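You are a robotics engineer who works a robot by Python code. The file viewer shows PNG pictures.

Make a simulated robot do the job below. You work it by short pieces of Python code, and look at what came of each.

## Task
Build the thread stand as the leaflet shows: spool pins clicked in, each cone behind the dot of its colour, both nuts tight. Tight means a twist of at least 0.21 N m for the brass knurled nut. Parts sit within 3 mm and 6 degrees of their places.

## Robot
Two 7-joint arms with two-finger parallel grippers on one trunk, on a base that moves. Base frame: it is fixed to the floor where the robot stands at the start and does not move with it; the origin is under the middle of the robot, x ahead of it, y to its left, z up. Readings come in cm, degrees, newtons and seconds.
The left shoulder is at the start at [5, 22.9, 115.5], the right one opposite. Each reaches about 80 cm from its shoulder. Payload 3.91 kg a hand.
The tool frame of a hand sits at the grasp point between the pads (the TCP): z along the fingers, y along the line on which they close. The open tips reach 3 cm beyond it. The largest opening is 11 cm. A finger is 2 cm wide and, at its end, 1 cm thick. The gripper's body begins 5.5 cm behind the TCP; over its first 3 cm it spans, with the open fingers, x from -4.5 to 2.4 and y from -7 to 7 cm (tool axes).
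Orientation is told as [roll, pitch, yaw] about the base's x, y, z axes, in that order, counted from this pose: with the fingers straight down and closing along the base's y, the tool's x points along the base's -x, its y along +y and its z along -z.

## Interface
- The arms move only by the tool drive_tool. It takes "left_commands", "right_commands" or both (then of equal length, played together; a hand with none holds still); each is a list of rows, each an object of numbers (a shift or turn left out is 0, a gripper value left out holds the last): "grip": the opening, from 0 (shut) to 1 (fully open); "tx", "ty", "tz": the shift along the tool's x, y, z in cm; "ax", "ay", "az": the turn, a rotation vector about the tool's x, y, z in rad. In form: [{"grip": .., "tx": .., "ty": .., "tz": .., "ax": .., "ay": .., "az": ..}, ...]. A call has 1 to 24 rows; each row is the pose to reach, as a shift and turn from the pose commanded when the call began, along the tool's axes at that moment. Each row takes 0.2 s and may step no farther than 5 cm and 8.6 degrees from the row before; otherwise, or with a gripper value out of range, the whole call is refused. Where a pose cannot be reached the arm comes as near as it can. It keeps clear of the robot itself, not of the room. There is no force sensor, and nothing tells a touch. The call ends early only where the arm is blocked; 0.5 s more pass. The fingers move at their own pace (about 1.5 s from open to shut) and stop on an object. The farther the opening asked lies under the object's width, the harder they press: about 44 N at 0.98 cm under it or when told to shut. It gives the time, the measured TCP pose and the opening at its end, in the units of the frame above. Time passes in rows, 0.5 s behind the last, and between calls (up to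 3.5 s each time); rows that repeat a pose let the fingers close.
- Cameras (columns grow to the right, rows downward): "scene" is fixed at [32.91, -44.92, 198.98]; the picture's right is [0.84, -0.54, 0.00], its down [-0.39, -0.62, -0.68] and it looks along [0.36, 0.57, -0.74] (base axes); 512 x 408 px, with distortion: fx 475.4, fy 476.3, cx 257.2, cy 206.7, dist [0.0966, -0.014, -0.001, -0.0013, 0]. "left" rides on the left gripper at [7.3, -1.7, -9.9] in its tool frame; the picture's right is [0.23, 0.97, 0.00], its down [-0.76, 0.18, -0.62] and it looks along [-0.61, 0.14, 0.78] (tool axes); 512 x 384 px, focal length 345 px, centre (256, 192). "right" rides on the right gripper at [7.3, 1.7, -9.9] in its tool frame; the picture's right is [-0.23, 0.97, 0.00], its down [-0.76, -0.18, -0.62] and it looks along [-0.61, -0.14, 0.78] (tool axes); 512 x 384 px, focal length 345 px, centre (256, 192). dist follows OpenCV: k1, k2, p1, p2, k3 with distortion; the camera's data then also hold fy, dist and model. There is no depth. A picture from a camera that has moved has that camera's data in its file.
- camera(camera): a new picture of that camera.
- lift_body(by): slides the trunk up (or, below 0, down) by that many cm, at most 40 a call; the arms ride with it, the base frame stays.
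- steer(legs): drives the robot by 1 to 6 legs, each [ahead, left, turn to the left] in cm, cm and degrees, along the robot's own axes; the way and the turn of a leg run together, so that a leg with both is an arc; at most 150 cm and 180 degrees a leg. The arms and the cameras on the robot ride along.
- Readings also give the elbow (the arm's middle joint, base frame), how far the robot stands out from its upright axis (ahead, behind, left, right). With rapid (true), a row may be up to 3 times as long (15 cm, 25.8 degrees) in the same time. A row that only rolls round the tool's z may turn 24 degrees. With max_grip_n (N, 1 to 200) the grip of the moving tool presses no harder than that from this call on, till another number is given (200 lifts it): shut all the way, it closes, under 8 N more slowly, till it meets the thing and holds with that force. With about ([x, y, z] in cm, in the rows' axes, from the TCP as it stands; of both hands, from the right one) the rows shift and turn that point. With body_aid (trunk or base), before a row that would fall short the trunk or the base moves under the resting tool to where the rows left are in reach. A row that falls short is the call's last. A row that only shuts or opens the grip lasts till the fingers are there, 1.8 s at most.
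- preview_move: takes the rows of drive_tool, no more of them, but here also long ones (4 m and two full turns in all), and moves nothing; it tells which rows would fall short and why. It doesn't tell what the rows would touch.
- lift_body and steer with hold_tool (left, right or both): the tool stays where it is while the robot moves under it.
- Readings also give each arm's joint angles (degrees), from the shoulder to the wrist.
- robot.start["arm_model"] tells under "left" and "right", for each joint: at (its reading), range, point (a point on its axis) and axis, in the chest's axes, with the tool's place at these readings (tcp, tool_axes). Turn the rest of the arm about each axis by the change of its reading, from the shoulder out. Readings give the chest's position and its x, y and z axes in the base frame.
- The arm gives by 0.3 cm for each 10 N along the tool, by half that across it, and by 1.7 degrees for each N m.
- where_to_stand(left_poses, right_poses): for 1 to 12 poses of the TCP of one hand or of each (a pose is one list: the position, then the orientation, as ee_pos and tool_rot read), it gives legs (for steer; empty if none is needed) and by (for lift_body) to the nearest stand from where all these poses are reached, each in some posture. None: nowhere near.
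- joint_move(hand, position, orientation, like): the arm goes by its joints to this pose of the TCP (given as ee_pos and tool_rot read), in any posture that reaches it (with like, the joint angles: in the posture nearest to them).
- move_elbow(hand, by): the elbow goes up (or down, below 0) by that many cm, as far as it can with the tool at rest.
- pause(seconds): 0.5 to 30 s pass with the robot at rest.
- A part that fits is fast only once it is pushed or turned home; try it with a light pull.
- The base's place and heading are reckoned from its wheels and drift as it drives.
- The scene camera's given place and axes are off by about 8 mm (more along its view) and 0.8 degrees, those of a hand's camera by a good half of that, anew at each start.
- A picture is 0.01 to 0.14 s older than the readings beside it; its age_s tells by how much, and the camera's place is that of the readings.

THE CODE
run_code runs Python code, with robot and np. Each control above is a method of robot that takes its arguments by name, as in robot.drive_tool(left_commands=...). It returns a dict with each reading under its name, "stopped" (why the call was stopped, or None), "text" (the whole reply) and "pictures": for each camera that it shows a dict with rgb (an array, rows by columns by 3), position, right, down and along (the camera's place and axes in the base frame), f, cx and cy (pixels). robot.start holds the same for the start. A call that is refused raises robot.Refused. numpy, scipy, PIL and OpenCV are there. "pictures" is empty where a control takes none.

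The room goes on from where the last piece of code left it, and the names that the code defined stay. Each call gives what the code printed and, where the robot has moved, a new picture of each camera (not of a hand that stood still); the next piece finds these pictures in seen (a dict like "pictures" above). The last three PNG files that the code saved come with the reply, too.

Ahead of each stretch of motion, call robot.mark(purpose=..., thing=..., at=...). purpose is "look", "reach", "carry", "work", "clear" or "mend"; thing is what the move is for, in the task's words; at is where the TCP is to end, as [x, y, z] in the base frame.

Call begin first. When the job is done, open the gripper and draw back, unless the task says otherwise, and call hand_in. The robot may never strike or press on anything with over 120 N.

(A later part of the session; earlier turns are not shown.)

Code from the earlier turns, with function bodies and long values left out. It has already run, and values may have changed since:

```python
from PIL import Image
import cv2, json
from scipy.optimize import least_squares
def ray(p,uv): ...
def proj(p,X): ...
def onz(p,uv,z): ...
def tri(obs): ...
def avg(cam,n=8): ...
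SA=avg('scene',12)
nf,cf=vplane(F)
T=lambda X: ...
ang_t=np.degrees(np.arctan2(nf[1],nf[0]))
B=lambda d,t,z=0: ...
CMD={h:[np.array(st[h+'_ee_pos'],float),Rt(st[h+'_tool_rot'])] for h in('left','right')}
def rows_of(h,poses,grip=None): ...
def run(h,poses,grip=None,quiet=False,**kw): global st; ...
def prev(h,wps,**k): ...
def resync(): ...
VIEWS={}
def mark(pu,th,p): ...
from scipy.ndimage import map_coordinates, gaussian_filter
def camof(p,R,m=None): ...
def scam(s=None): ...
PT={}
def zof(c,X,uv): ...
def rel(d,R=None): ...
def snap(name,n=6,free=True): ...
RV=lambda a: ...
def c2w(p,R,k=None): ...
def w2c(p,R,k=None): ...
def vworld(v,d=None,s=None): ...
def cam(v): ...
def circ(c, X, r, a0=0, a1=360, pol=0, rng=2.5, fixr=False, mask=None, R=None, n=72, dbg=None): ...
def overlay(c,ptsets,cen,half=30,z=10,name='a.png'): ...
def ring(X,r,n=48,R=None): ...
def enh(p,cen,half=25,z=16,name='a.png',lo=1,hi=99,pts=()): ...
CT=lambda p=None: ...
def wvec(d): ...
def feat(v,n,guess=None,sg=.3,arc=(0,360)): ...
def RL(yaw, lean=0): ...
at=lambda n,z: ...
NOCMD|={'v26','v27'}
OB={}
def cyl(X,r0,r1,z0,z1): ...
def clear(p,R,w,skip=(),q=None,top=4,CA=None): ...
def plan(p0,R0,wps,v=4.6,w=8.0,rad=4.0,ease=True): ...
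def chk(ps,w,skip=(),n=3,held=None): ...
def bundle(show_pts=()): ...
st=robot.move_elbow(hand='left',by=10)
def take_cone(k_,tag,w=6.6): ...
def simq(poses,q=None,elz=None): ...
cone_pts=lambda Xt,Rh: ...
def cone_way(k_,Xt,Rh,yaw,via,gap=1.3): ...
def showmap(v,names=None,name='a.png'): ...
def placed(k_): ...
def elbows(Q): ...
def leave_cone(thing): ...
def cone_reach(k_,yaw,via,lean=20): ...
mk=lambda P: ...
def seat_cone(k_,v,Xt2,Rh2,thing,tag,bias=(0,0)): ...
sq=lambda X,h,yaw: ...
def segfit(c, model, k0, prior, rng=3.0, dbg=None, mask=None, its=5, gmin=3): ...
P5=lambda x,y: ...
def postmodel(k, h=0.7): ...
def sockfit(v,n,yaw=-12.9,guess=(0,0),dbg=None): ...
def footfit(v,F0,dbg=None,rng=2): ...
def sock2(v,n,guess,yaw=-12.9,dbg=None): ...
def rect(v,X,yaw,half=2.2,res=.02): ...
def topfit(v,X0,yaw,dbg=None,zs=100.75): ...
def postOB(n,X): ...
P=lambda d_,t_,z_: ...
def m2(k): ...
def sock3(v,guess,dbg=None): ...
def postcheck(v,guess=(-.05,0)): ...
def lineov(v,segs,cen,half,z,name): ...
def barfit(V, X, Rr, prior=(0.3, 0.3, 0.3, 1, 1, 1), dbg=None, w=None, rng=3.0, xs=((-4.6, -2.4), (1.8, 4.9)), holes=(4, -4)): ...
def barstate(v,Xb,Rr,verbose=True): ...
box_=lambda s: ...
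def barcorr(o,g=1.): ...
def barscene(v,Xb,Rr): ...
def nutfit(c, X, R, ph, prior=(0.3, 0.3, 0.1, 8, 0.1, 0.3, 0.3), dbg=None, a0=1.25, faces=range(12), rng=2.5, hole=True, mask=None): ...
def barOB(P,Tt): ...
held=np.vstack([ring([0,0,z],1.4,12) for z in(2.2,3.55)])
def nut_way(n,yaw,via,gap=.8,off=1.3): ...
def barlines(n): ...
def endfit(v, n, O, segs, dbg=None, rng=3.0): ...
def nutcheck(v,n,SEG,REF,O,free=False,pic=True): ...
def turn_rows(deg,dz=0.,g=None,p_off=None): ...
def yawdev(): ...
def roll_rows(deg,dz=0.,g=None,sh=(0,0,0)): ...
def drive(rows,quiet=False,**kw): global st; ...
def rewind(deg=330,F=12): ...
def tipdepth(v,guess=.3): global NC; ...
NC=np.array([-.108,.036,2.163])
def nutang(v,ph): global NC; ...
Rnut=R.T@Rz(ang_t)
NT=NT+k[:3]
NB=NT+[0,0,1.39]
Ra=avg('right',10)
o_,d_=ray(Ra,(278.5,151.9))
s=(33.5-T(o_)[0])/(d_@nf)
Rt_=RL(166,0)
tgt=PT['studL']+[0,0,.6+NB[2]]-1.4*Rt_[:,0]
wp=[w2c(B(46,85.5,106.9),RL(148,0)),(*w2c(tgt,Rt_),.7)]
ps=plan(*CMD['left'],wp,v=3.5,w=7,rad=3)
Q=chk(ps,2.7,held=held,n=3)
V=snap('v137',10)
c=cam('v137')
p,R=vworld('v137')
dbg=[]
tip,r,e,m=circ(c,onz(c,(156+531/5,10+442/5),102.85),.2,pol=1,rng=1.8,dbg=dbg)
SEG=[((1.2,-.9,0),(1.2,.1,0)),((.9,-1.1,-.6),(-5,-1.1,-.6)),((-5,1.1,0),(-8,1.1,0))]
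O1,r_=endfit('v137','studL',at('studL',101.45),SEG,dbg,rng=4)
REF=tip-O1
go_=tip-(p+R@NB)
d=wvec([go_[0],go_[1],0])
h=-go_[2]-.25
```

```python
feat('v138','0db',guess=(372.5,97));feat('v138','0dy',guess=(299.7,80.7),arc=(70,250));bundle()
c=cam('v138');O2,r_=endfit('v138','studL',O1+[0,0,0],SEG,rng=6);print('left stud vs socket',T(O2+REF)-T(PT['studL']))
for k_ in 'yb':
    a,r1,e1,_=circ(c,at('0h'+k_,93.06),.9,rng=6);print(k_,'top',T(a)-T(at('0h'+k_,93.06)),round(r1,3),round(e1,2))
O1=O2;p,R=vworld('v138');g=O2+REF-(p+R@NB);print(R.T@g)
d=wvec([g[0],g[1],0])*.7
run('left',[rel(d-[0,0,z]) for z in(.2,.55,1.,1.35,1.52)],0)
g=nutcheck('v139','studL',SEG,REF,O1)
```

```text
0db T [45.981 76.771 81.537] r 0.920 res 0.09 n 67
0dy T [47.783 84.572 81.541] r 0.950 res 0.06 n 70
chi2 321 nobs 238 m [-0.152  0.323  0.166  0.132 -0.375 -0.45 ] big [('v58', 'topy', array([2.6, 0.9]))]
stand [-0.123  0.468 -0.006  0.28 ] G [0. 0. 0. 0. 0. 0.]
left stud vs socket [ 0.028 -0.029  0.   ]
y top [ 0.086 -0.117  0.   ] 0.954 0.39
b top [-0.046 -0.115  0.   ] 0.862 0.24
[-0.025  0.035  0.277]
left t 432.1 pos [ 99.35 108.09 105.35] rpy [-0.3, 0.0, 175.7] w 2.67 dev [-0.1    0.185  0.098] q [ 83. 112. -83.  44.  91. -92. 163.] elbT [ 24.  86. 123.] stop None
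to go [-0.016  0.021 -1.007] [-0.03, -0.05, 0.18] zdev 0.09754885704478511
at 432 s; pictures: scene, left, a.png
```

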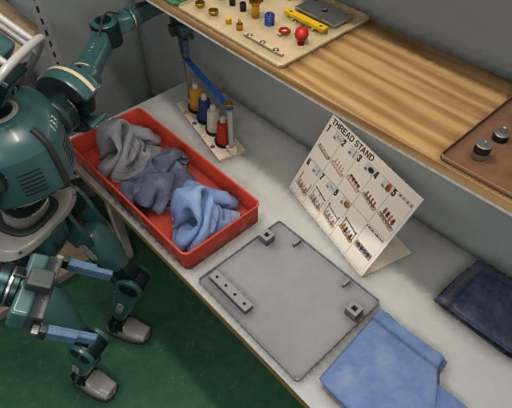

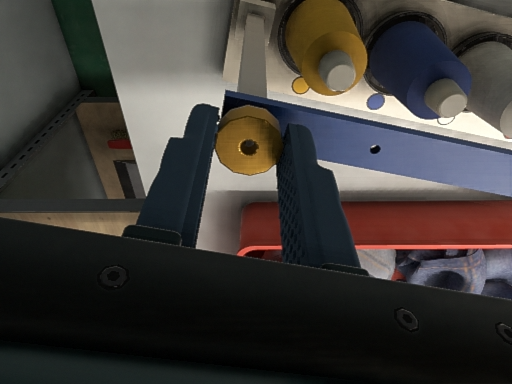

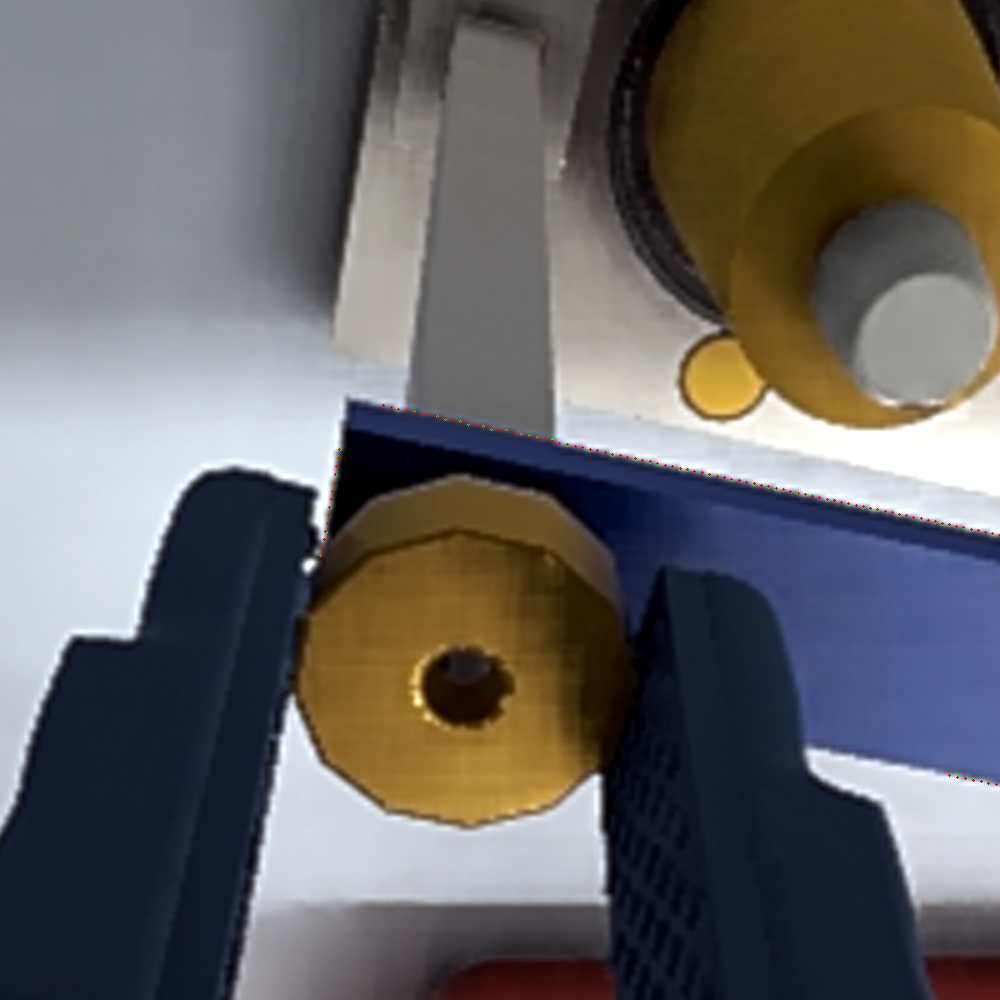

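```python
def tipdepth(v,guess=.3,refit=True):
    global NC
    V=VIEWS[v];c=CT(V);Rz_=np.diag([1.,-1,-1]);dbg=[];best=None
    for ph in(15,5,25):
        k,e2=nutfit(c,NC,Rnut,ph,prior=(.3,.3,.01,8,.05,.01,.01),a0=1.31,rng=4,faces=[11,0,1,2,5,6,7,8])
        if best is None or e2<best[1]-.03:best=(k,e2)
    k=best[0];C=NC+k[:3] if refit else NC;NC=C
    X,r2,e3,m=circ(c,C+[0,0,guess],.2,70,290,pol=-1,rng=2.,R=Rz_,fixr=True,dbg=dbg)
    z=zof(c,C+[0,0,guess],proj(c,X))-C[2];print(v,'tip depth %.3f'%z,'res %.2f'%e3,'nut',C[:2].round(3),'ang %.1f'%k[3],'w',V['w'])
    return enh(V,tuple(proj(c,C)),half=36,z=6,name=None,pts=dbg)
NC=NT.copy();a=tipdepth('v139',.36)
mark('work','brass nut',CMD['left'][0]-[0,0,.4])
drive(roll_rows(328,-.04,0));V=snap('v140',8,free=False);b=tipdepth('v140',.27,False);Image.fromarray(np.hstack([a,b])).save('a.png')
```

```text
v139 tip depth 0.409 res 0.13 nut [-0.047  0.049] ang 14.6 w 2.67
left t 435.5 pos [ 99.46 107.96 105.29] rpy [-0.1, 0.2, -152.2] w 2.67 dev [0.01  0.055 0.078] q [  84.  112.  -83.   44.   90.  -92. -164.] elbT [ 24.  85. 123.] stop None
  zdev 0.08 rot dev [-0.1   -0.2   -0.193]
v140 tip depth 0.310 res 0.12 nut [-0.047  0.049] ang 14.2 w 2.67
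at 435 s; pictures: scene, left, a.png
```

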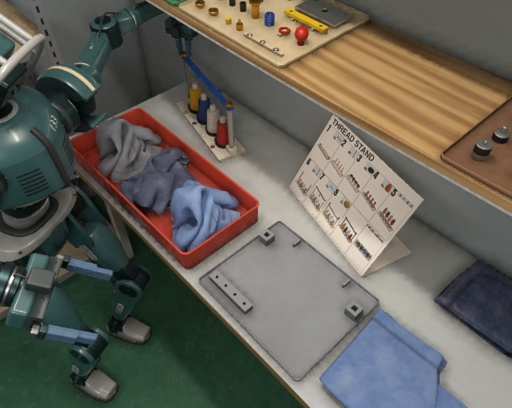

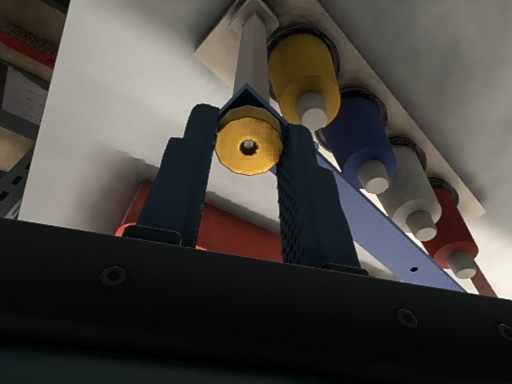

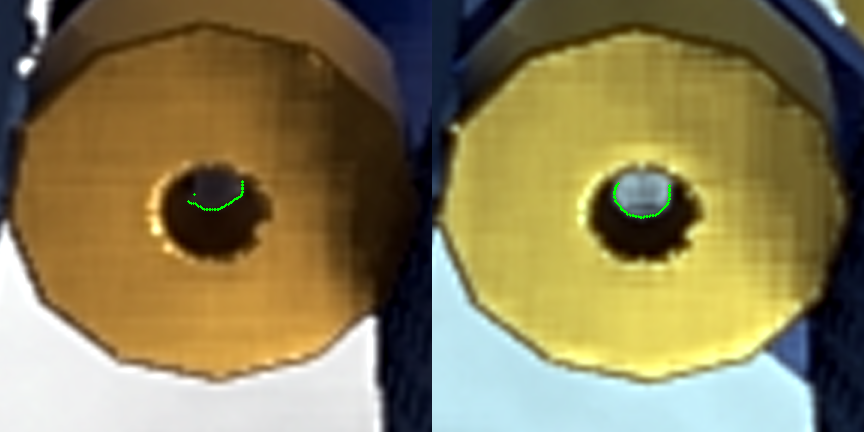

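```python
ims=[]
for i in range(3):
    if not rewind():break
    if not drive(roll_rows(330,-.08,0)):break
    v='v141%d'%i;V=snap(v,8,free=False);ims.append(tipdepth(v,.22-.09*i))
    if yawdev()[2]>.15 or st['left_gripper_width']>2.71:print('resists');break
Image.fromarray(np.hstack(ims)).save('a.png')
```

```text
left t 440.8 pos [ 99.47 108.03 105.11] rpy [0.0, -0.1, 178.2] w 2.67 dev [ 0.02   0.125 -0.102] q [ 83. 111. -83.  43.  92. -92. 165.] elbT [ 24.  86. 123.] stop None
  zdev -0.10 rot dev [0.    0.1   0.207]
left t 444.1 pos [ 99.53 107.95 104.9 ] rpy [-0.1, 0.0, -152.0] w 2.67 dev [ 0.08   0.045 -0.232] q [  84.  112.  -84.   44.   91.  -92. -165.] elbT [ 24.  85. 123.] stop None
  zdev -0.23 rot dev [-0.1    0.     0.007]
v1410 tip depth 0.243 res 0.15 nut [-0.123  0.018] ang 13.7 w 2.67
left t 448.8 pos [ 99.57 107.94 104.88] rpy [0.1, -0.1, 178.1] w 2.71 dev [ 0.12   0.035 -0.252] q [ 85. 111. -84.  43.  90. -93. 165.] elbT [ 24.  85. 122.] stop None
  zdev -0.25 rot dev [0.1   0.1   0.107]
left t 452.2 pos [ 99.49 108.1  104.82] rpy [0.1, 0.2, -152.0] w 2.7 dev [ 0.04   0.195 -0.232] q [  85.  112.  -84.   44.   90.  -92. -164.] elbT [ 24.  85. 123.] stop None
  zdev -0.23 rot dev [ 0.1   -0.2    0.007]
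v1411 tip depth 0.143 res 0.08 nut [-0.187  0.023] ang 15.0 w 2.7
left t 456.9 pos [ 99.43 108.01 104.93] rpy [-0.2, 0.0, 178.1] w 2.67 dev [-0.02   0.105 -0.122] q [ 83. 112. -84.  44.  92. -92. 166.] elbT [ 24.  85. 123.] stop None
  zdev -0.12 rot dev [-0.2    0.     0.107]
left t 460.3 pos [ 99.48 108.06 104.82] rpy [-0.3, 0.1, -151.9] w 2.67 dev [ 0.03   0.155 -0.152] q [  84.  112.  -84.   44.   91.  -92. -164.] elbT [ 24.  85. 123.] stop None
  zdev -0.15 rot dev [-0.3   -0.1    0.107]
v1412 tip depth 0.048 res 0.13 nut [-0.097  0.014] ang 14.3 w 2.67
at 460 s; pictures: scene, left, a.png
```

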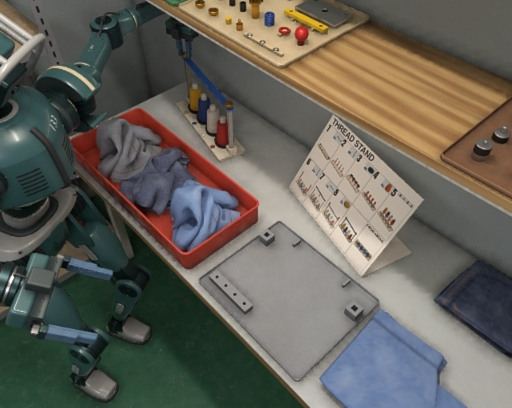

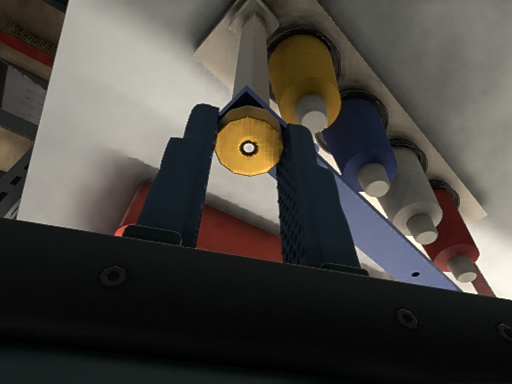

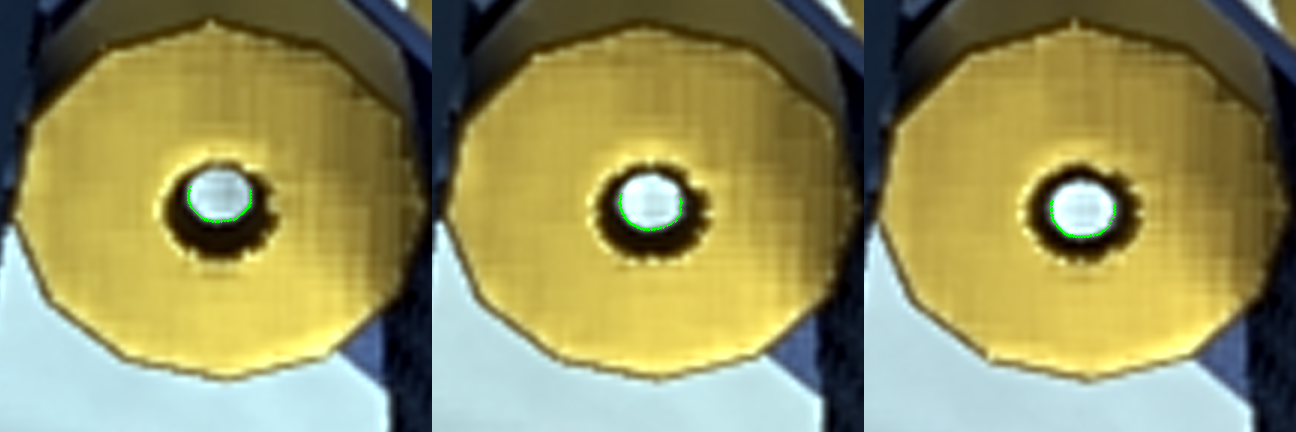

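```python
def nutang(v,ph):
    V=VIEWS[v];best=None
    for p0 in(ph,ph+10,ph-10):
        k,e=nutfit(CT(V),NC,Rnut,p0,prior=(.3,.3,.01,20,.05,.01,.01),a0=1.32,rng=3.5,faces=[11,0,1,2,5,6,7,8])
        if best is None or e<best[1]:best=(k,e)
    return best[0][3]%30,best[1]
rewind(240,20);ims=[];ph=15;done=0
drive(roll_rows(112,-.03,0));done=112;base_=yawdev()[2];V=snap('v142',8,free=False);ims.append(tipdepth('v142',.02));print('base',base_)
for i in range(6):
    if base_>.35:break
    drive(roll_rows(12,0,0));done+=12;v='v143%d'%i;V=snap(v,8,free=False);a_,e=nutang(v,ph);print('  turned',done,'nut angle in the fingers %.1f'%a_,e,'give %.2f'%(yawdev()[2]-base_))
    ims.append(enh(V,tuple(proj(CT(V),NC)),half=36,z=6,name=None))
    if yawdev()[2]-base_>.62 or not 11<a_<19:break
Image.fromarray(np.hstack(ims[-4:])).save('a.png')
```

```text
left t 464.1 pos [ 99.48 108.07 104.81] rpy [0.2, 0.1, 88.1] w 2.66 dev [ 0.03   0.165 -0.162] q [ 83. 112. -84.  44.  92. -92.  75.] elbT [ 24.  85. 123.] stop None
  zdev -0.16 rot dev [ 0.2   -0.1    0.107]
left t 465.7 pos [ 99.68 107.93 104.81] rpy [0.1, 0.3, -24.0] w 2.66 dev [ 0.23   0.025 -0.132] q [ 84. 111. -84.  44.  92. -92. -37.] elbT [ 25.  85. 123.] stop None
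  zdev -0.13 rot dev [ 0.1   -0.3    0.007]
v142 tip depth -0.026 res 0.07 nut [-0.121  0.019] ang 15.7 w 2.66
base 0.00687682181722068
left t 466.3 pos [ 99.63 107.93 104.81] rpy [0.2, 0.2, -35.9] w 2.66 dev [ 0.18   0.025 -0.132] q [ 84. 112. -84.  44.  91. -92. -48.] elbT [ 25.  85. 123.] stop None
  zdev -0.13 rot dev [ 0.2   -0.2    0.107]
  turned 124 nut angle in the fingers 15.4 0.14 give 0.10
left t 466.8 pos [ 99.46 108.06 104.74] rpy [0.2, 0.1, -47.7] w 2.66 dev [ 0.01   0.155 -0.202] q [ 84. 112. -84.  45.  91. -92. -60.] elbT [ 24.  85. 123.] stop None
  zdev -0.20 rot dev [ 0.2   -0.101  0.307]
  turned 136 nut angle in the fingers 15.1 0.06 give 0.30
left t 467.3 pos [ 99.5  108.02 104.74] rpy [0.0, 0.1, -59.6] w 2.67 dev [ 0.05   0.115 -0.202] q [ 84. 112. -84.  44.  91. -92. -72.] elbT [ 24.  86. 123.] stop None
  zdev -0.20 rot dev [-0.    -0.1    0.407]
  turned 148 nut angle in the fingers 18.3 0.14 give 0.40
left t 467.9 pos [ 99.45 108.07 104.69] rpy [0.0, 0.1, -71.8] w 2.73 dev [ 0.     0.165 -0.252] q [ 84. 112. -84.  44.  91. -92. -84.] elbT [ 24.  86. 123.] stop None
  zdev -0.25 rot dev [-0.    -0.1    0.207]
  turned 160 nut angle in the fingers 1.0 0.1 give 0.20
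at 468 s; pictures: scene, left, a.png
```

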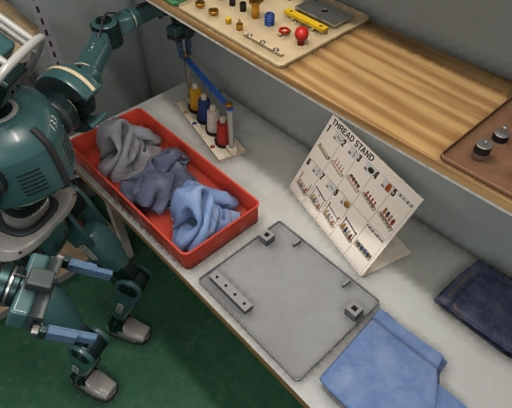

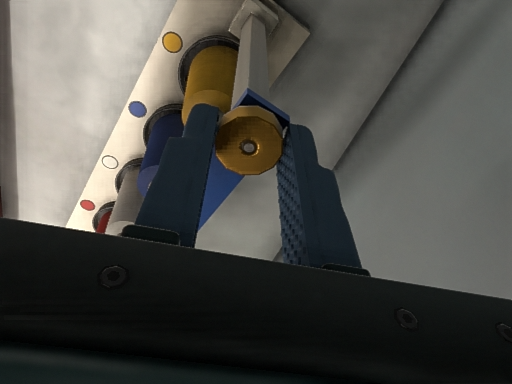

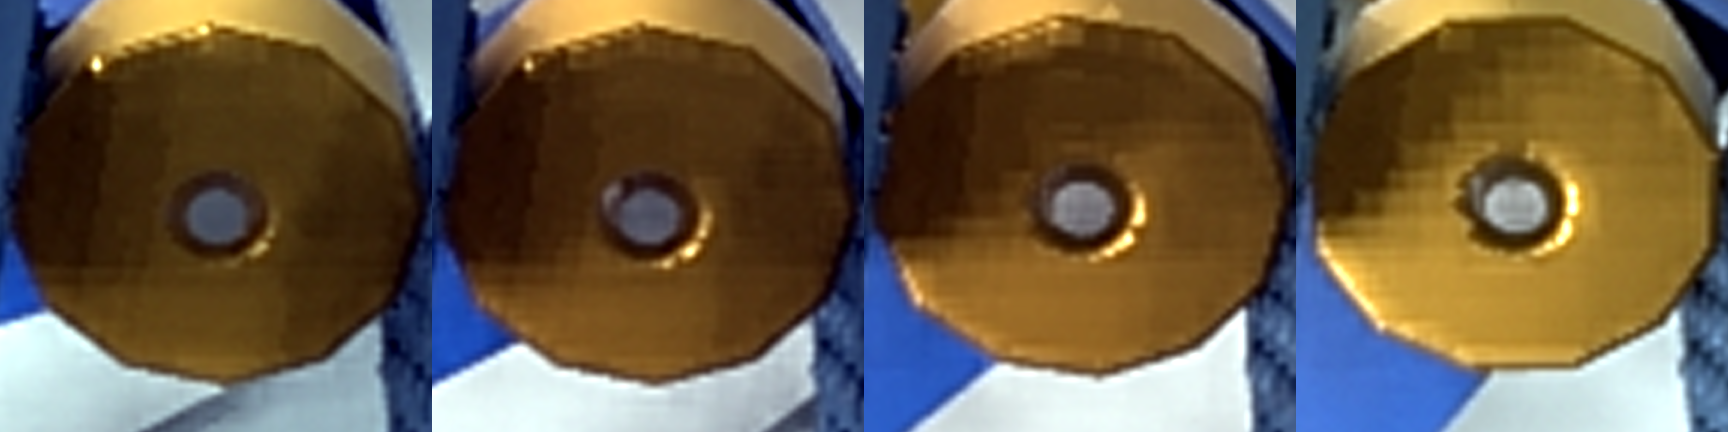

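```python
def handturn(va,vb,pic=None):
    # turn of the hand (deg about its z, x, y) between two pictures, from the still background on the table
    A,Bq=VIEWS[va],VIEWS[vb];p,R=vworld(va);ca=camof(p,R)
    g=lambda V:gaussian_filter(np.log(V['rgb'].astype(float).mean(2)+8),1.)-gaussian_filter(np.log(V['rgb'].astype(float).mean(2)+8),5.)
    Ia,Ib=g(A),g(Bq);gy,gx=np.gradient(Ia);G=np.hypot(gx,gy);M=np.zeros((384,512),np.uint8)
    vv,uu=np.mgrid[0:384,0:512];M[(vv<216+uu*.158-14)&(vv>8)&(uu>8)&(uu<503)]=1;M[(uu>80)&(uu<400)&(vv>88)]=0
    im=A['rgb'].astype(int);blue=(im[...,2]>im[...,0]+15);M[cv2.dilate(blue.astype(np.uint8),np.ones((21,21),np.uint8))>0]=0
    M[(uu>228)&(uu<275)&(vv>30)]=0
    sel=(M>0)&(G>np.percentile(G[M>0],90));U=np.stack([uu[sel],vv[sel]],1).astype(float);X=np.array([onz(ca,u,82.) for u in U]);i0=Ia[sel]
    from scipy.ndimage import map_coordinates as mc
    def f(k):
        u=proj(camof(p,R@RV([k[1],k[2],k[0]])),X);return k[3]*mc(Ib,[u[:,1],u[:,0]],order=1)-i0
    s=min((least_squares(f,[a,0,0,1],loss='soft_l1',f_scale=.01,diff_step=None,x_scale=[.3,.3,.3,1]) for a in(0.01,.5)),key=lambda s:s.cost)
    if pic:o=A['rgb'].copy();o[sel]=(0,255,0);Image.fromarray(o).save(pic)
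    return s.x[:3].round(3),round(float(np.std(s.fun)/np.std(i0)),2)
print(handturn('v1320','v133','a.png'))
```

```text
(array([ 0.621, -0.024, -0.001]), 0.2)
at 468 s; pictures: a.png
```

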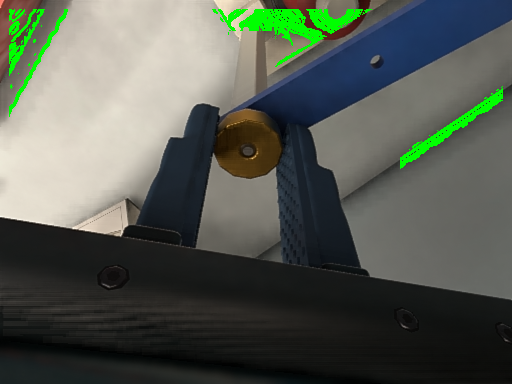

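```python
ph=1.;ims=[]
for i,dg in enumerate((16,7,7,7,7)):
    drive([dict(grip=0.)]*(i==0)+roll_rows(dg,0,0),max_grip_n=35);done+=dg;v='v144%d'%i;V=snap(v,8,free=False);a_,e=nutang(v,ph+3);print('  turned',done,'nut angle in the fingers %.1f'%a_,e,'give %.2f'%(yawdev()[2]-base_));ph=a_
    ims.append(enh(V,tuple(proj(CT(V),NC)),half=36,z=6,name=None));vlast=v
    if yawdev()[2]-base_>.65 or a_>19:break
Image.fromarray(np.hstack(ims[-4:])).save('a.png')
```

```text
left t 468.8 pos [ 99.45 108.08 104.68] rpy [0.0, 0.1, -87.5] w 2.65 dev [ 0.     0.175 -0.262] q [  84.  112.  -84.   44.   91.  -92. -100.] elbT [ 24.  86. 123.] stop None
  zdev -0.26 rot dev [-0.    -0.1    0.507]
  turned 176 nut angle in the fingers 13.9 0.34 give 0.50
left t 469.4 pos [ 99.45 108.11 104.68] rpy [0.0, 0.2, -94.3] w 2.65 dev [ 0.     0.205 -0.262] q [  84.  112.  -84.   44.   91.  -92. -107.] elbT [ 24.  86. 123.] stop None
  zdev -0.26 rot dev [-0.001 -0.2    0.707]
  turned 183 nut angle in the fingers 17.5 0.11 give 0.70
at 469 s; pictures: scene, left, a.png
```

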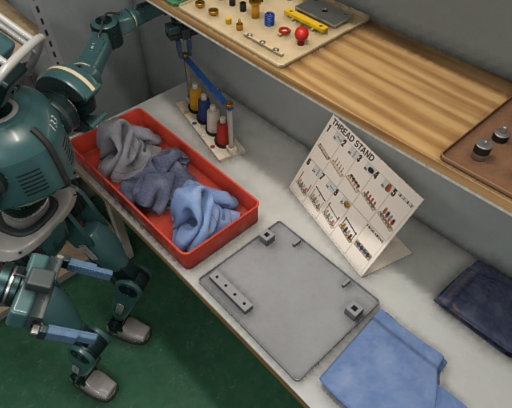

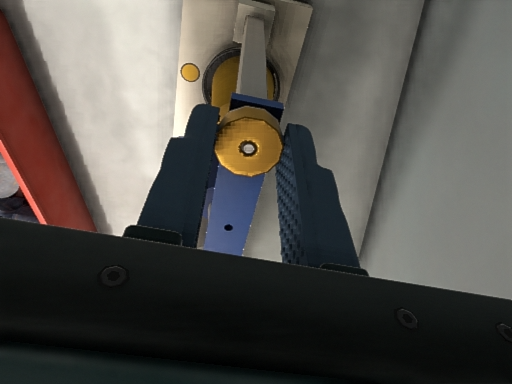

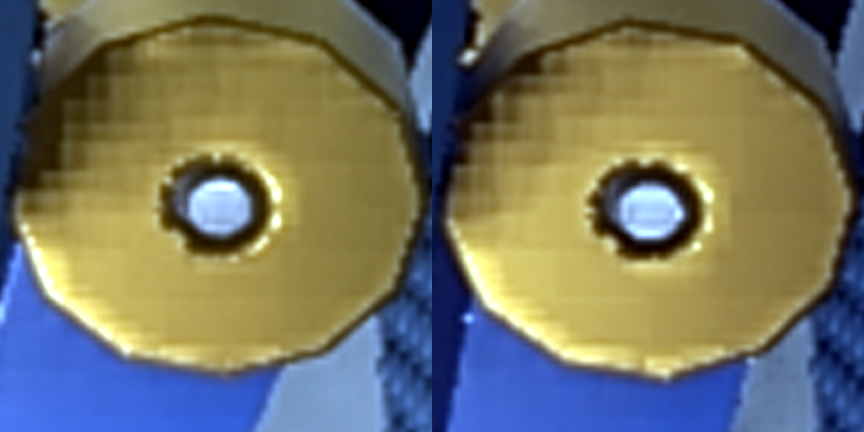

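```python
y0=yawdev()[2];mark('clear','brass nut',CMD['left'][0]+[0,0,2.])
drive([dict(grip=4.2/11)],max_grip_n=35);print('spring back by readings %.2f'%(y0-yawdev()[2]))
V=snap('v145',10,free=False);h=handturn(vlast,'v145');print(h,'-> %.2f Nm'%(h[0][0]/1.7))
print(nutang(vlast,17),nutang('v145',17))
feat('v145','0dy',guess=(190,72));bundle();showmap('v145',['0sockL','studL','0dy','0db'])
c=cam('v145');X,r,e,m=circ(c,PT['studL'],.2,pol=-1,rng=4);print('left tip vs socket',T(X)-T(PT['studL']),r,e)
```

```text
left t 470.2 pos [ 99.46 108.1  104.68] rpy [0.0, 0.2, -95.0] w 4.25 dev [ 0.01   0.195 -0.262] q [  84.  112.  -84.   44.   91.  -92. -108.] elbT [ 24.  86. 123.] stop None
  zdev -0.26 rot dev [-0.    -0.2    0.007]
spring back by readings 0.70
(array([ 0.617, -0.024, -0.01 ]), 0.18) -> 0.36 Nm
(np.float64(17.470768423857795), np.float64(0.11)) (np.float64(17.96633105318463), np.float64(0.06))
0dy T [48.029 84.738 81.542] r 0.947 res 0.08 n 72
chi2 323 nobs 239 m [-0.152  0.325  0.164  0.141 -0.377 -0.448] big [('v58', 'topy', array([2.6, 0.8]))]
stand [-0.157  0.42  -0.003  0.282] G [0. 0. 0. 0. 0. 0.]
0sockL [253.3  26.4]
studL [248.3 148.8]
0dy [190.8  73.3]
0db [184.7 143.9]
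left tip vs socket [0.008 0.011 0.   ] 0.20705642479947423 0.09492798995891749
at 470 s; pictures: scene, left, a.png
```

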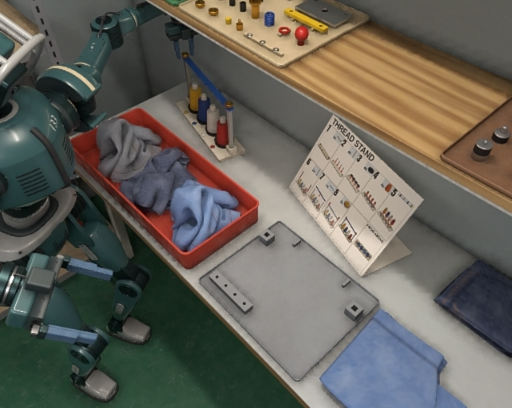

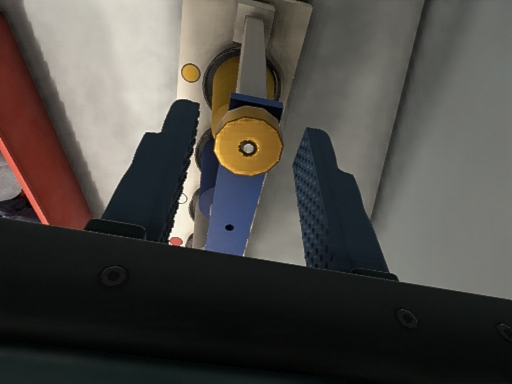

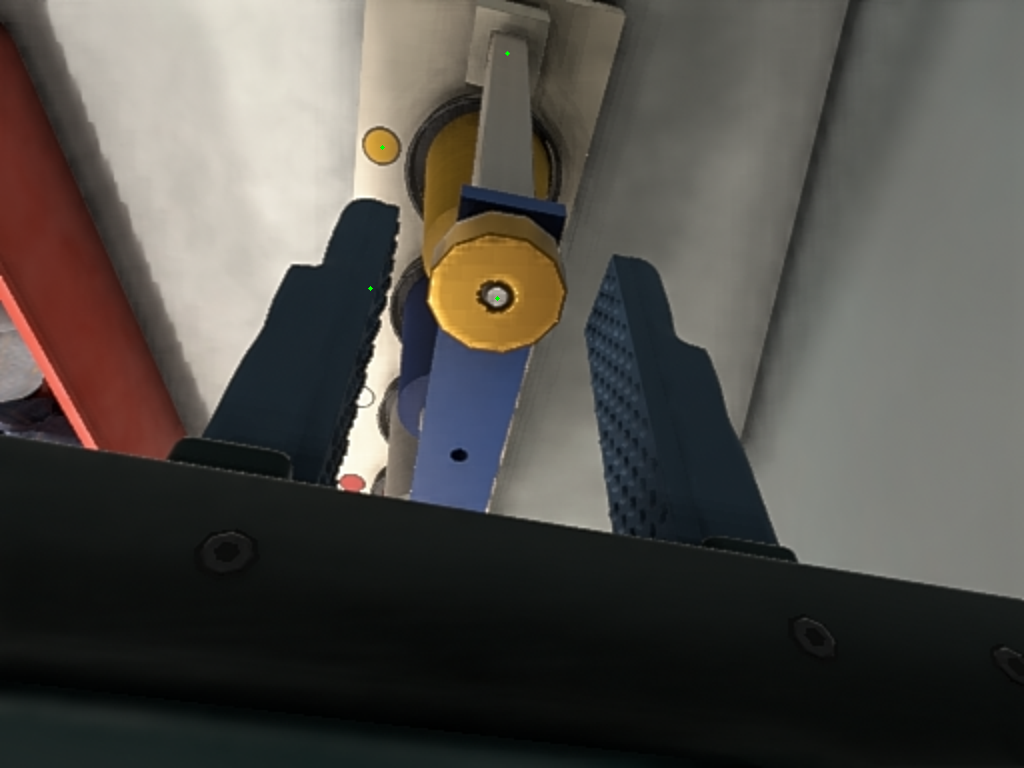

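```python
OB['nutL']=cyl(PT['studL'],1.4,1.4,101.4,102.87)
p,R=c2w(*CMD['left']);y_now=np.degrees(np.arctan2(-R[1,0],-R[0,0]))-ang_t
up=[w2c(p+[0,0,z],R) for z in(.7,1.6,2.1)]
wp=[w2c(p+B(-7,0,2.)-B(0,0),RL(y_now+6,0)),w2c(B(31,80,104),RL(-35,25))]
ps=up+plan(*up[-1],wp,v=4.,w=7.5,rad=3);gs=[4.2]*5+[min(11,4.2+1.2*i) for i in range(1,len(ps)-4)]
chk(ps[:5],4.2,n=2);chk(ps[5:],11.,n=3);print(robot.preview_move(left_commands=rows_of('left',ps,gs))['text'])
mark('clear','thread stand',ps[-1][0]);run('left',ps,gs,max_grip_n=200)
V=snap('v146',10);showmap('v146',['0dr','0dw','0db','0dy','0sock','0sockL','studL','studR'])
S1=avg('scene',16);cs=scam();cs['rgb']=S1['rgb']
enh(cs,(208,105),half=62,z=8,name='b.png',pts=[proj(cs,np.vstack([ring(PT[n],1.38,16) for n in('studL','studR')])),proj(cs,np.vstack([ring(at('0h'+k_,93.06),.9,10) for k_ in 'ybwr']))])
Image.fromarray(np.hstack([SA['rgb'] if isinstance(SA,dict) else SA,S1['rgb']])).resize((1536,612),Image.BICUBIC).save('c.png')
```

```text
5 rows; end q [ 84. 125. -82.  66.  92. -94. -94.] maxj4 66 min room [((0.7, 'fing', 'nutL'), 0), ((0.9, 'fing', 'nutL'), 1)]
12 rows; end q [ 129.  145.  -81.  117.   75. -113.   -6.] maxj4 117 min room [((0.9, 'fing', 'nutL'), 0), ((1.9, 'fing', 'nutL'), 1), ((2.5, 'fore', 'strip'), 10)]
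left hand would fall short: row 12, 13, 14, 15, 16, 17 (row 12: joint 2, 6 at its end (1 is at the shoulder); short by 1.6 cm and 6.0 degrees; another posture of the arm reaches the last pose; with body_aid the robot looks for a place from which the rows are in reach)
left t 473.3 pos [ 84.43  99.94 105.26] rpy [3.7, -14.8, -52.0] w 11.0 dev [6.107 4.853 1.257] q [ 129.  147.  -79.  105.   71. -115.  -46.] elbT [ 10.  90. 106.] stop None
0dr [159.1 126.4]
0dw [208.5  96.1]
0db [268.5  59.1]
0dy [343.   13.3]
0sock [155.1 178. ]
0sockL [431.7  34.6]
studR [122.9 323.4]
at 473 s; pictures: scene, left, a.png, b.png, c.png
```

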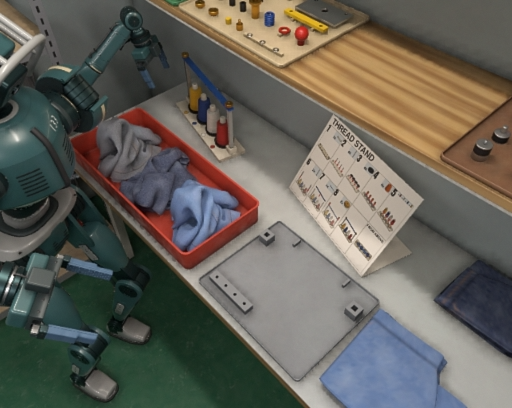

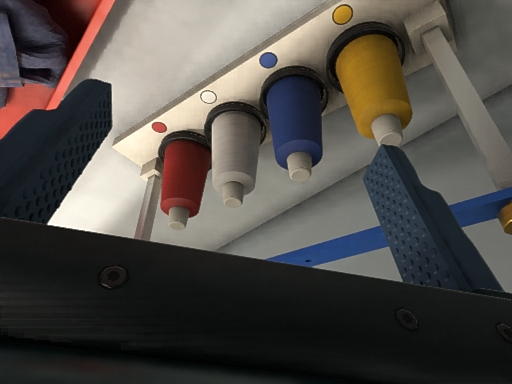

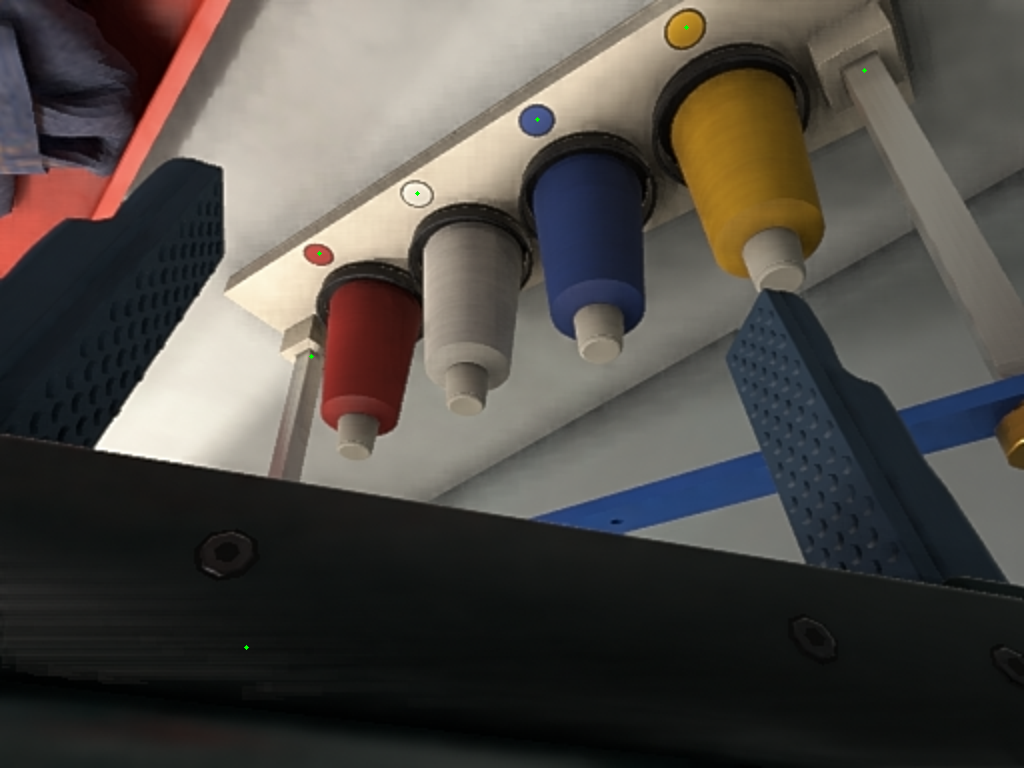

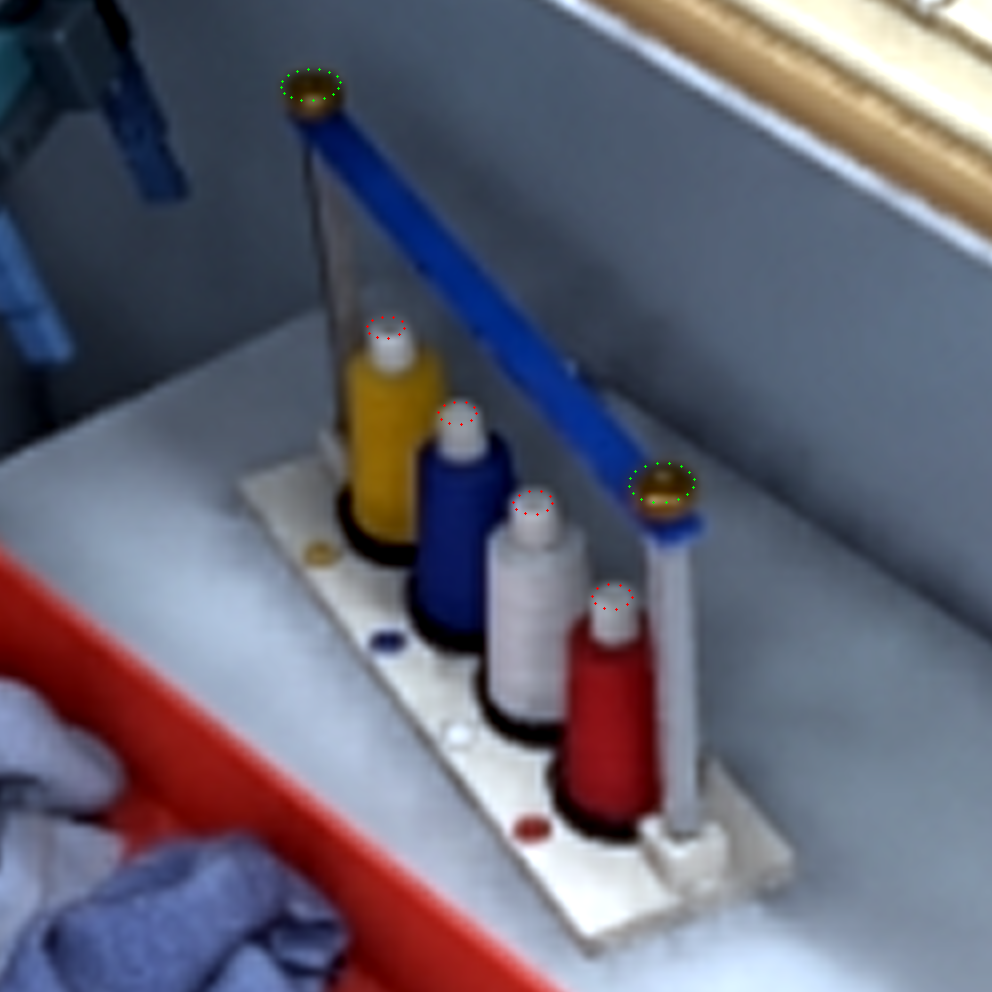

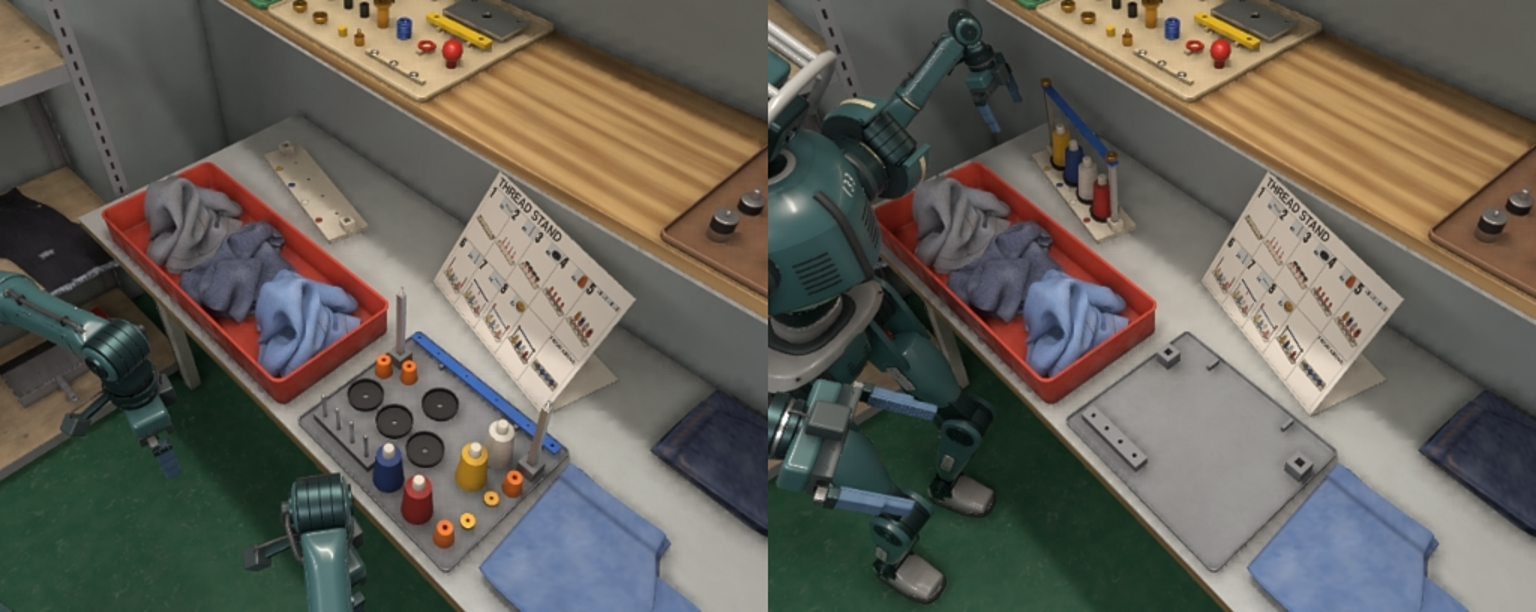

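```python
print(st['stopped'],'|',st['text'][:200].replace('\n',' | '),[l for l in st['text'].split('\n') if 'short' in l or 'block' in l]);resync();NOCMD.add('v146')
for n in('0dr','0dw','0db','0dy'):feat('v146',n)
bundle();c=cam('v146');dbg=[]
for k_ in 'ybwr':
    out=[]
    for z,r,a0,a1 in((82.5,2.925,-55,55),(90.7,2.25,-120,120),(93.06,.9,-110,110)):
        X,r_,e,m=circ(c,at('0h'+k_,z),r,a0,a1,rng=2.5,fixr=True,dbg=dbg);out.append((T(X)-T(at('0h'+k_,z)))[:2].round(2).tolist())
    print(k_,'foot, shoulder, top off axis (cm):',out)
for n in('studL','studR'):dbg.append(proj(c,np.vstack([sq(at(n,z),.7,-12.9) for z in np.arange(84,100.9,1.2)])))
overlay(c,dbg,(300,150),half=212,z=3)
print('room to the stand',clear(*vworld('v146'),11.,['floor'],np.array(st['left_joint angles']),3))
```

```text
None | time_s: 473.3 | left_ee_pos: [84.43, 99.94, 105.26] | left_tool_rot: [3.7, -14.8, -52.0] | left_gripper_width: 11.0 | left_joint angles: [129.4, 146.8, -79.2, 105.2, 71.2, -115.0, -46.2] | left_elbow: [55.94, 1 ['left hand out of reach, approached as far as the arm can: row 12 (row 12: joint 2, 6 at its end (1 is at the shoulder); short by 1.7 cm and 6.0 degrees)']
0dr T [42.657 61.131 81.543] r 0.926 res 0.07 n 72
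0dw T [44.439 68.935 81.543] r 0.978 res 0.10 n 72
0db T [46.233 76.743 81.54 ] r 0.926 res 0.07 n 72
0dy T [48.023 84.539 81.543] r 0.944 res 0.07 n 72
chi2 325 nobs 243 m [-0.153  0.323  0.155  0.137 -0.366 -0.457] big [('v58', 'topy', array([2.6, 0.9]))]
stand [-0.197  0.446 -0.009  0.253] G [0. 0. 0. 0. 0. 0.]
y foot, shoulder, top off axis (cm): [[0.19, 0.0], [0.24, -0.0], [0.37, 0.03]]
b foot, shoulder, top off axis (cm): [[-0.02, 0.31], [0.03, -0.08], [0.14, -0.1]]
w foot, shoulder, top off axis (cm): [[0.04, 0.08], [0.07, 0.08], [0.19, 0.09]]
r foot, shoulder, top off axis (cm): [[-0.24, 0.13], [0.11, 0.06], [0.22, 0.08]]
room to the stand [(4.4, 'wrist', 'strip'), (4.8, 'fore', 'strip'), (5.6, 'wrist', 'shelf')]
at 473 s; pictures: a.png
```

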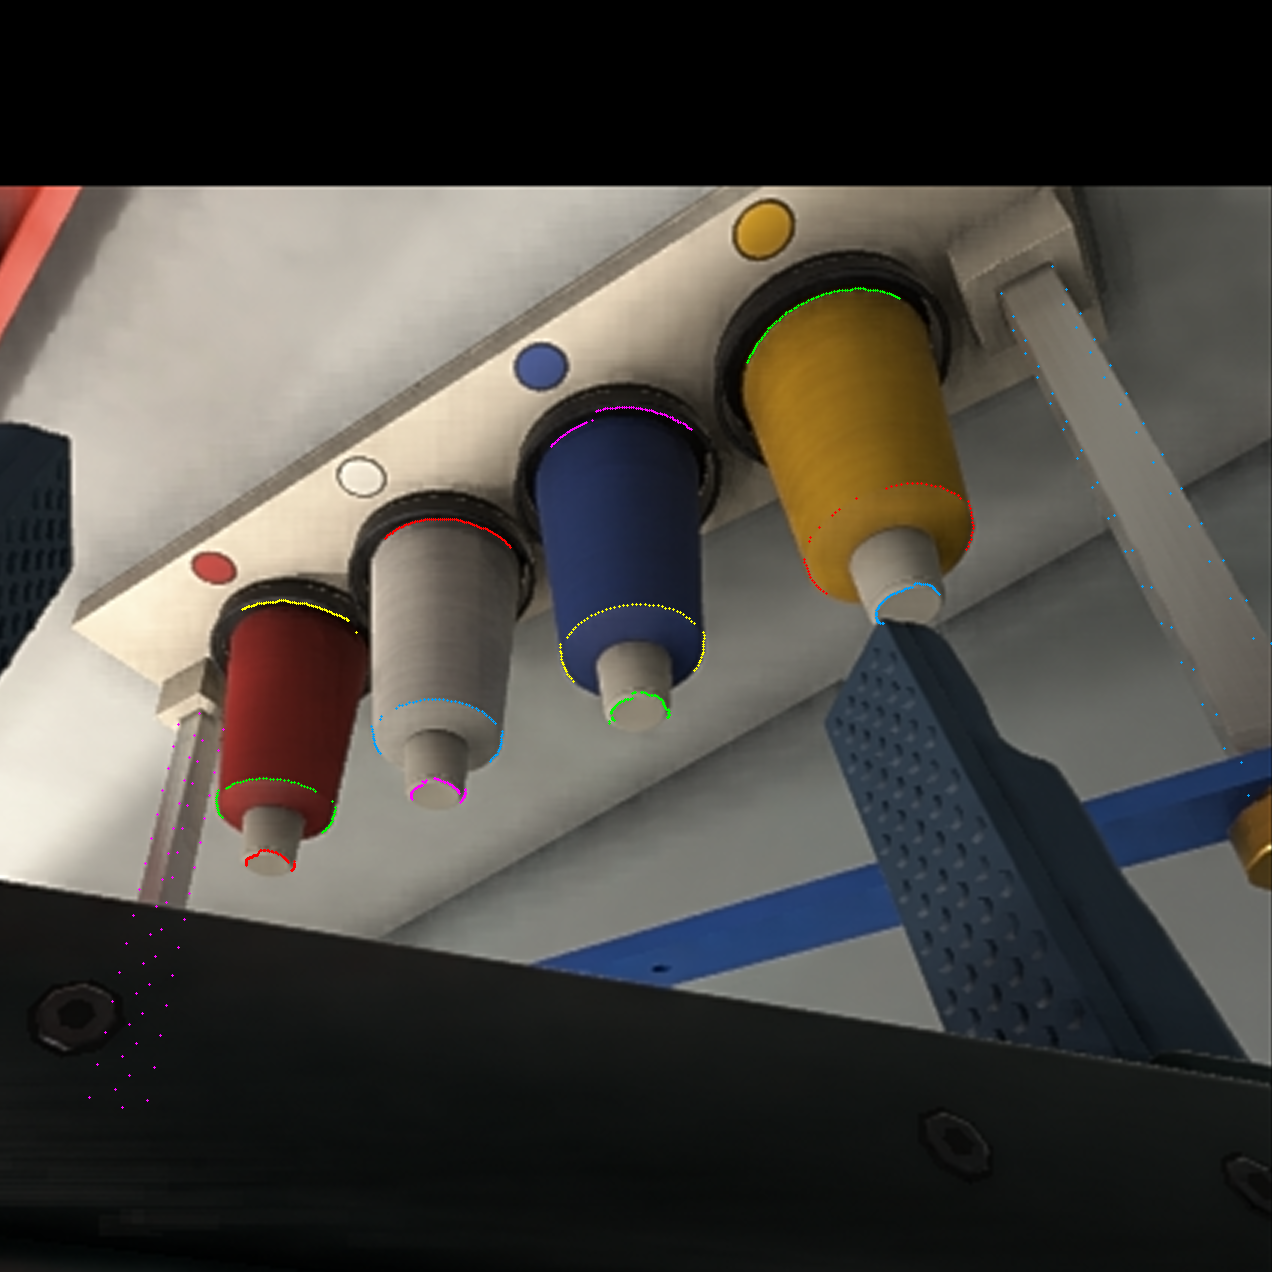

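```python
obs=[]
for v,arc in(('v93',(0,360)),('v98',(0,360)),('v138',(0,360)),('v139',(0,360)),('v146',(-120,120))):
    c=cam(v);X,r,e,m=circ(c,at('0hy',90.7)+B(.15,0,0)-B(0,0),2.25,*arc,rng=3,fixr=True);print(v,(T(X)-T(at('0hy',90.7))).round(2),round(e,2));obs.append((c,proj(c,X)))
X,res=tri(obs);print('shoulder centre from all sides',(T(X)-T(at('0hy',90.7))).round(3),np.round(res,1).tolist())
```

```text
v93 [ 0.22 -0.    0.  ] 0.12
v98 [0.22 0.   0.  ] 0.08
v138 [ 0.21 -0.01  0.  ] 0.12
v139 [ 0.13 -0.01  0.  ] 0.13
v146 [ 0.24 -0.    0.  ] 0.2
shoulder centre from all sides [0.197 0.011 0.059] [[-0.1, -0.2], [-0.2, -0.2], [-0.2, 0.4], [-0.0, -0.7], [0.1, 0.1]]
at 473 s; pictures: none, as the robot has not moved
```

Request:
hand_in()

```text
Handed in.
```

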